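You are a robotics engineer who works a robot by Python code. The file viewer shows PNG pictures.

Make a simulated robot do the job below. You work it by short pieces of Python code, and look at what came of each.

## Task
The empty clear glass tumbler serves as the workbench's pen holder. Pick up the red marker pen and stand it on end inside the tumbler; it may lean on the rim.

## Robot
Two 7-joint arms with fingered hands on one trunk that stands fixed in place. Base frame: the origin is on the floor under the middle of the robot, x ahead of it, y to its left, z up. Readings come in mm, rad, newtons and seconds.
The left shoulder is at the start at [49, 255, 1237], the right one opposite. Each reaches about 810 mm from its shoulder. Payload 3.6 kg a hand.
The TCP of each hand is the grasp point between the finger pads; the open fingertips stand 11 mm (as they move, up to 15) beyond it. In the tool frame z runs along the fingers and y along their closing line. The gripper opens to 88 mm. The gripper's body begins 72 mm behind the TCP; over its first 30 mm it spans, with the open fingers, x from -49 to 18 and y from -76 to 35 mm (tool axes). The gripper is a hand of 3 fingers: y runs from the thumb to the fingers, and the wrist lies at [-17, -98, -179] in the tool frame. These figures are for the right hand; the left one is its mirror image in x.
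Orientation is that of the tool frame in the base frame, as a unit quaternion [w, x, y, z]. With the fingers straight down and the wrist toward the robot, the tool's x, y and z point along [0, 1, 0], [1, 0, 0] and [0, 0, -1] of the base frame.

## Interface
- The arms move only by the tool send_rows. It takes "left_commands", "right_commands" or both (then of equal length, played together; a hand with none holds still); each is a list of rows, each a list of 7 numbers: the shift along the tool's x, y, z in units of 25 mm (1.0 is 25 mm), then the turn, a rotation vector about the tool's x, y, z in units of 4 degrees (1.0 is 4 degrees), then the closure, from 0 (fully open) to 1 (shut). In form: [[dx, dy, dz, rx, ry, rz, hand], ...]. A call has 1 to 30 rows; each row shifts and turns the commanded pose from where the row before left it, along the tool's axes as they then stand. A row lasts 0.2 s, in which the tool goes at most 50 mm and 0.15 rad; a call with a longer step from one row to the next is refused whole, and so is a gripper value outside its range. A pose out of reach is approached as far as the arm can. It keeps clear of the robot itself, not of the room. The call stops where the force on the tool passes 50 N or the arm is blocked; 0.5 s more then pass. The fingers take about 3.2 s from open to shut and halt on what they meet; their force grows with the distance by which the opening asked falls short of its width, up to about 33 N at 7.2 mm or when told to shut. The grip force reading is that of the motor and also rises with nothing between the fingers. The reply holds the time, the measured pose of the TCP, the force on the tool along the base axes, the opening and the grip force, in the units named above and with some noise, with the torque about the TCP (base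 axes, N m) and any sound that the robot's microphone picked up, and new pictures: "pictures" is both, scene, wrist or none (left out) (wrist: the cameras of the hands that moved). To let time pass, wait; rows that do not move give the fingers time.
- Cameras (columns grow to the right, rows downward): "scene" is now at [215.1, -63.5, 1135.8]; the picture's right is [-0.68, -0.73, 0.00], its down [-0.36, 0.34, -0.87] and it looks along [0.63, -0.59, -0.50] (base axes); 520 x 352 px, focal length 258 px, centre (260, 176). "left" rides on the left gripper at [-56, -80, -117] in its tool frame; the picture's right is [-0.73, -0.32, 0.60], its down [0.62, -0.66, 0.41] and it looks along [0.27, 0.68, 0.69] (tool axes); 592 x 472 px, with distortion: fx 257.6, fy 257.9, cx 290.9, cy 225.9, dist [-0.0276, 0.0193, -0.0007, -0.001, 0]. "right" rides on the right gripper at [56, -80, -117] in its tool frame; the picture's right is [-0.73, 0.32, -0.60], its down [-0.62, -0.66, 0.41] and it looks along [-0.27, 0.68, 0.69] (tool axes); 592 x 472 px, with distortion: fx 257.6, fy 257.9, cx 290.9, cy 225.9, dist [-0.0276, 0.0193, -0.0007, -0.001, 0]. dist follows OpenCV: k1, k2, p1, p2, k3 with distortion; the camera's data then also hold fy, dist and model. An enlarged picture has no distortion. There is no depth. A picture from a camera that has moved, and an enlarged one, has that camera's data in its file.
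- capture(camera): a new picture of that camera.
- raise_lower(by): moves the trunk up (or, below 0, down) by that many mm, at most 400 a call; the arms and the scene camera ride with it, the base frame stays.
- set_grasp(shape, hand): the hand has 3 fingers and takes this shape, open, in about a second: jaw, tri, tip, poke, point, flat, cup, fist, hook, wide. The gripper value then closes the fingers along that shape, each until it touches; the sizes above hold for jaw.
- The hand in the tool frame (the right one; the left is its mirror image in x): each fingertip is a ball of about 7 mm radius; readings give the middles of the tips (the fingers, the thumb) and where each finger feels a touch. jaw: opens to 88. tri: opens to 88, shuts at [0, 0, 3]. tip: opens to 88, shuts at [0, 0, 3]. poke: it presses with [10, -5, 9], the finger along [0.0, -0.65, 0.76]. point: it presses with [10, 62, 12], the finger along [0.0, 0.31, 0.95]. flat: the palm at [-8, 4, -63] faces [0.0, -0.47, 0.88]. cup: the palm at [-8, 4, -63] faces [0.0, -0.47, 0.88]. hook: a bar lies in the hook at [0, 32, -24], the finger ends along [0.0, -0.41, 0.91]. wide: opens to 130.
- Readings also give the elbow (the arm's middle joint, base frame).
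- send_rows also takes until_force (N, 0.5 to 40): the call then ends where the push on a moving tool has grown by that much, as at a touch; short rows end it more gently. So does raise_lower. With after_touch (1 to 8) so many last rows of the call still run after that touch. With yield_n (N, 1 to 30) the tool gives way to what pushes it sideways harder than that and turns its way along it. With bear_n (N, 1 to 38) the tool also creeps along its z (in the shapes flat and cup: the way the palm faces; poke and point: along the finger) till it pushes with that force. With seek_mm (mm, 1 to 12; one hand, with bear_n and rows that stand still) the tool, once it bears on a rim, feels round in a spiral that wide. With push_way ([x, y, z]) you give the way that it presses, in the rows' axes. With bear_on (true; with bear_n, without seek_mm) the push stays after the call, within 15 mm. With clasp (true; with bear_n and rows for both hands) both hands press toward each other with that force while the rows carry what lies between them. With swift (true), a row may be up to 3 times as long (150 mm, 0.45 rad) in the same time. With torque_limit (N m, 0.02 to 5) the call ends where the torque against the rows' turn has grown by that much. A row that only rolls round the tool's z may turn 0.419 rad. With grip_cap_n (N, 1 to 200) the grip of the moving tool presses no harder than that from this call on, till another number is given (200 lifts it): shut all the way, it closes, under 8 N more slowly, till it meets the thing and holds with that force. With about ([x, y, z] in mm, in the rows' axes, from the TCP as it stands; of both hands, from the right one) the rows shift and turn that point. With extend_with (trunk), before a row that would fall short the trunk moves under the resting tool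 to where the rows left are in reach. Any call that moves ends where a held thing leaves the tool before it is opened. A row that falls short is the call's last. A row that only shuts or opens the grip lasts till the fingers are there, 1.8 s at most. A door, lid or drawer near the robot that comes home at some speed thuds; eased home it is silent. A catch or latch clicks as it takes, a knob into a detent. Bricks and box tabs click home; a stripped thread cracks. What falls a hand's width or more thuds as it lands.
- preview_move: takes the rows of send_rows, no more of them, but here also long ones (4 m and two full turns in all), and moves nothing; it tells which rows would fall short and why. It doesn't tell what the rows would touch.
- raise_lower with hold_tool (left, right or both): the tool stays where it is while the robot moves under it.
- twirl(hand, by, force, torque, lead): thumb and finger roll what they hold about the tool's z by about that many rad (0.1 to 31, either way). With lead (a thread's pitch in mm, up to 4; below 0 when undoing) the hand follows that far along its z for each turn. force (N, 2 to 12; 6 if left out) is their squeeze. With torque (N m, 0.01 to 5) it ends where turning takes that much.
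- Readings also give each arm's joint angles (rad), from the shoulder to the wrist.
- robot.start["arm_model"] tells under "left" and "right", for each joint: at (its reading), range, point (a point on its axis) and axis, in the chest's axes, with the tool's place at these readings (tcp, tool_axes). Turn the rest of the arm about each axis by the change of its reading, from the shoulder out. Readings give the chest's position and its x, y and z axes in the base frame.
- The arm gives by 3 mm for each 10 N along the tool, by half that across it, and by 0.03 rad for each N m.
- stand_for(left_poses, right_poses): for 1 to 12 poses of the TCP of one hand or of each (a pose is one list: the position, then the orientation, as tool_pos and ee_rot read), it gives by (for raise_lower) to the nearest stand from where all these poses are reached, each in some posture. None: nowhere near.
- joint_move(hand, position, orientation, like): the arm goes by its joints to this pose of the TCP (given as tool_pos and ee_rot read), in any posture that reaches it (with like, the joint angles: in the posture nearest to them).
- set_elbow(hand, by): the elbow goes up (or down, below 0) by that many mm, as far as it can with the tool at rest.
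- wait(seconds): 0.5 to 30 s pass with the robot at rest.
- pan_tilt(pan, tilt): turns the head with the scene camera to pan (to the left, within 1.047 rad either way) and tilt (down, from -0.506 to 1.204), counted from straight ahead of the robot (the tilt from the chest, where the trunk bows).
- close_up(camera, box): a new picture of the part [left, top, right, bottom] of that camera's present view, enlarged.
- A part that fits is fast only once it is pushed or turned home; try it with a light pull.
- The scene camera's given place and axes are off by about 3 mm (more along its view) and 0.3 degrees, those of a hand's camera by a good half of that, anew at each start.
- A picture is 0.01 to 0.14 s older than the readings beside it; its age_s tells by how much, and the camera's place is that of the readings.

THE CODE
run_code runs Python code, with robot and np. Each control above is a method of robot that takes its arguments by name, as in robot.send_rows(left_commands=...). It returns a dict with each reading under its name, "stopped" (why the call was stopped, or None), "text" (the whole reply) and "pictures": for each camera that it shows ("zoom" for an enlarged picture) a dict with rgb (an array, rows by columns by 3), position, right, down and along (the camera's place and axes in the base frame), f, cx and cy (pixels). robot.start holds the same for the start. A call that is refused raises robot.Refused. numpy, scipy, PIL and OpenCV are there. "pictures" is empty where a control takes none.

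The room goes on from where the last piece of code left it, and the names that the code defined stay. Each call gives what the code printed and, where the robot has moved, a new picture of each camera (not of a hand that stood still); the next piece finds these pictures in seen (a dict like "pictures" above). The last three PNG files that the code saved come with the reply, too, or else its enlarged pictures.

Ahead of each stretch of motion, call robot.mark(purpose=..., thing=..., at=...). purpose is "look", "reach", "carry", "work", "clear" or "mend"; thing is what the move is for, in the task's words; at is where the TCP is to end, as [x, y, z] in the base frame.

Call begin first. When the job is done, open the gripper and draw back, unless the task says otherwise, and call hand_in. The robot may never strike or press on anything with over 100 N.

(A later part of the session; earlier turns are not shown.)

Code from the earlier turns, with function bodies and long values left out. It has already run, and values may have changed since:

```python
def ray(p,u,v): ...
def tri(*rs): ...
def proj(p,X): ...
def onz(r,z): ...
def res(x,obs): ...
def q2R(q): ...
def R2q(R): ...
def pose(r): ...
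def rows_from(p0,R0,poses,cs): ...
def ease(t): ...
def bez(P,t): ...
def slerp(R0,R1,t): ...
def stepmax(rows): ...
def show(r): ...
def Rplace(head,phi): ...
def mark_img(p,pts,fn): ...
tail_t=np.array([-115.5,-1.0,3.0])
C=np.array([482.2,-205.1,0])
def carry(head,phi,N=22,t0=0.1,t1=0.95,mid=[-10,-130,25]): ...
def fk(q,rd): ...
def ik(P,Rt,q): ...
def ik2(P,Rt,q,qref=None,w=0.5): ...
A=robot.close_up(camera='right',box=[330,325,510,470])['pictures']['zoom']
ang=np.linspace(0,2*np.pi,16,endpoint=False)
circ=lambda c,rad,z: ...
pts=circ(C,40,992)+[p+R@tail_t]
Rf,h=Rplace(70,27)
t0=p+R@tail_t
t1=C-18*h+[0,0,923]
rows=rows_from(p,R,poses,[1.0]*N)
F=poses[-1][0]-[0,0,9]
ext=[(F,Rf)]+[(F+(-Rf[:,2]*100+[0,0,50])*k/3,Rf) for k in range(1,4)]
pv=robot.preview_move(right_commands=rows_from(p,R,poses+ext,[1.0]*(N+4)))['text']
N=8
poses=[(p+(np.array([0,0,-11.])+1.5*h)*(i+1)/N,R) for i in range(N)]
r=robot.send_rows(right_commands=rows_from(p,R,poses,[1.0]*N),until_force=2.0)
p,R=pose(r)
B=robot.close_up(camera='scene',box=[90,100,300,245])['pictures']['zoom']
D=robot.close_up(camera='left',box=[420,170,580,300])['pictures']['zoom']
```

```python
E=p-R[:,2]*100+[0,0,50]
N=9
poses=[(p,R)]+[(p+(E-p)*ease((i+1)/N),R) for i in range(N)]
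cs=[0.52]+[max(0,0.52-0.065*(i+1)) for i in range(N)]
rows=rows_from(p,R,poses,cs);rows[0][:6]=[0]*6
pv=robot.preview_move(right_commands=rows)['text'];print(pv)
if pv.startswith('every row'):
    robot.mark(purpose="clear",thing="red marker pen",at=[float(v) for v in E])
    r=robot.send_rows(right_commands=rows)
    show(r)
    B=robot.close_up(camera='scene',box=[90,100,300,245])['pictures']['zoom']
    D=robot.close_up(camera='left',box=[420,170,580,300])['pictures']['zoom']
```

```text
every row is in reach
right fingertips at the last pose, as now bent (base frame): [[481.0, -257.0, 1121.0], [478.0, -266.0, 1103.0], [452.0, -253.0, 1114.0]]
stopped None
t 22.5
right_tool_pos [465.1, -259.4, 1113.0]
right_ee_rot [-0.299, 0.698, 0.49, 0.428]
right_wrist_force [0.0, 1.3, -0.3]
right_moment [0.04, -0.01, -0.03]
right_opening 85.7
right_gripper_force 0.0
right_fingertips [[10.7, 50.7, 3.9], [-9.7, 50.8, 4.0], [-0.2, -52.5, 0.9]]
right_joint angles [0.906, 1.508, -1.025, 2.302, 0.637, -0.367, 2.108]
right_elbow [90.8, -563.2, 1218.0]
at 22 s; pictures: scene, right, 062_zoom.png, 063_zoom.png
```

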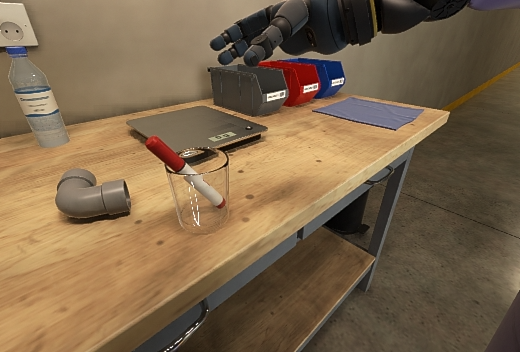

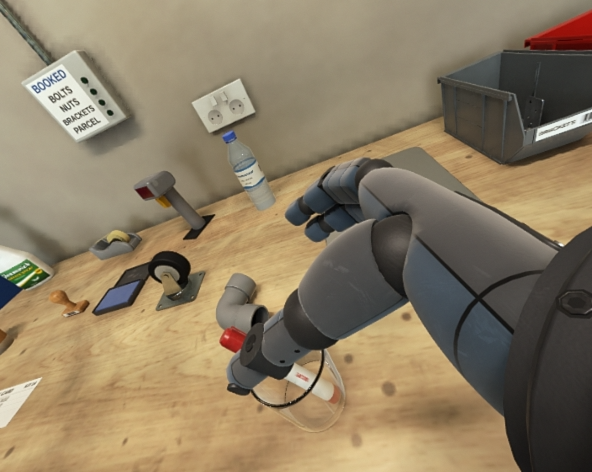

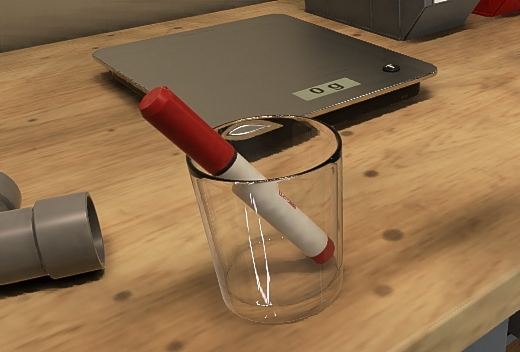

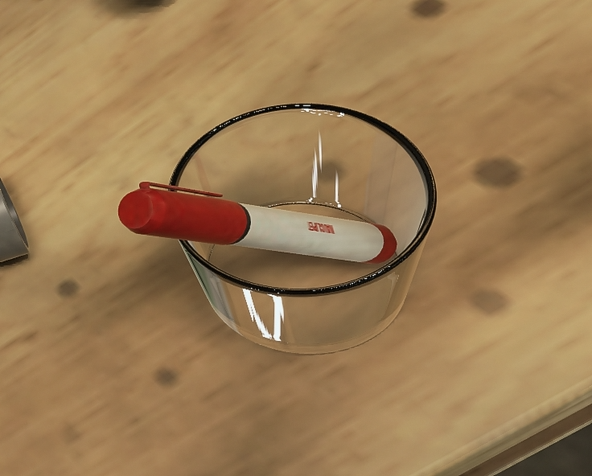

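```python
c1=tri(ray(B,153,97),ray(D,136,212));t1_=tri(ray(B,325,253),ray(D,381,245))
v=c1[0]-t1_[0];print(c1,t1_,np.linalg.norm(v),np.degrees(np.arccos(v[2]/np.linalg.norm(v))))
import time;time.sleep(1.5)
z=robot.close_up(camera='left',box=[420,170,580,300]);D2=z['pictures']['zoom']
def red(P):
    a=P['rgb'].astype(int);m=(a[...,0]>2.5*a[...,1])&(a[...,0]>80);return np.argwhere(m).mean(0),m.sum()
print(red(D),red(D2))
```

```text
(array([ 496.978, -158.628, 1026.531]), [1.5, 1.5]) (array([ 473.989, -232.047,  914.507]), [1.0, 1.0]) 135.89738400824896 34.47997886194851
(array([217.279, 195.123]), np.int64(5490)) (array([217.237, 195.016]), np.int64(5487))
at 22 s; pictures: 065_zoom.png
```

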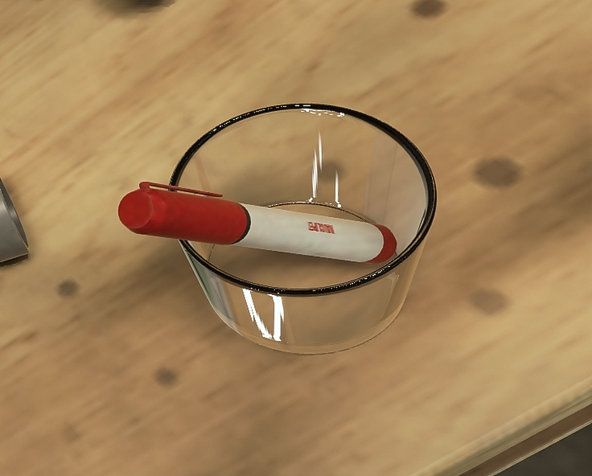

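Request:
hand_in()

```text
Handed in.
```

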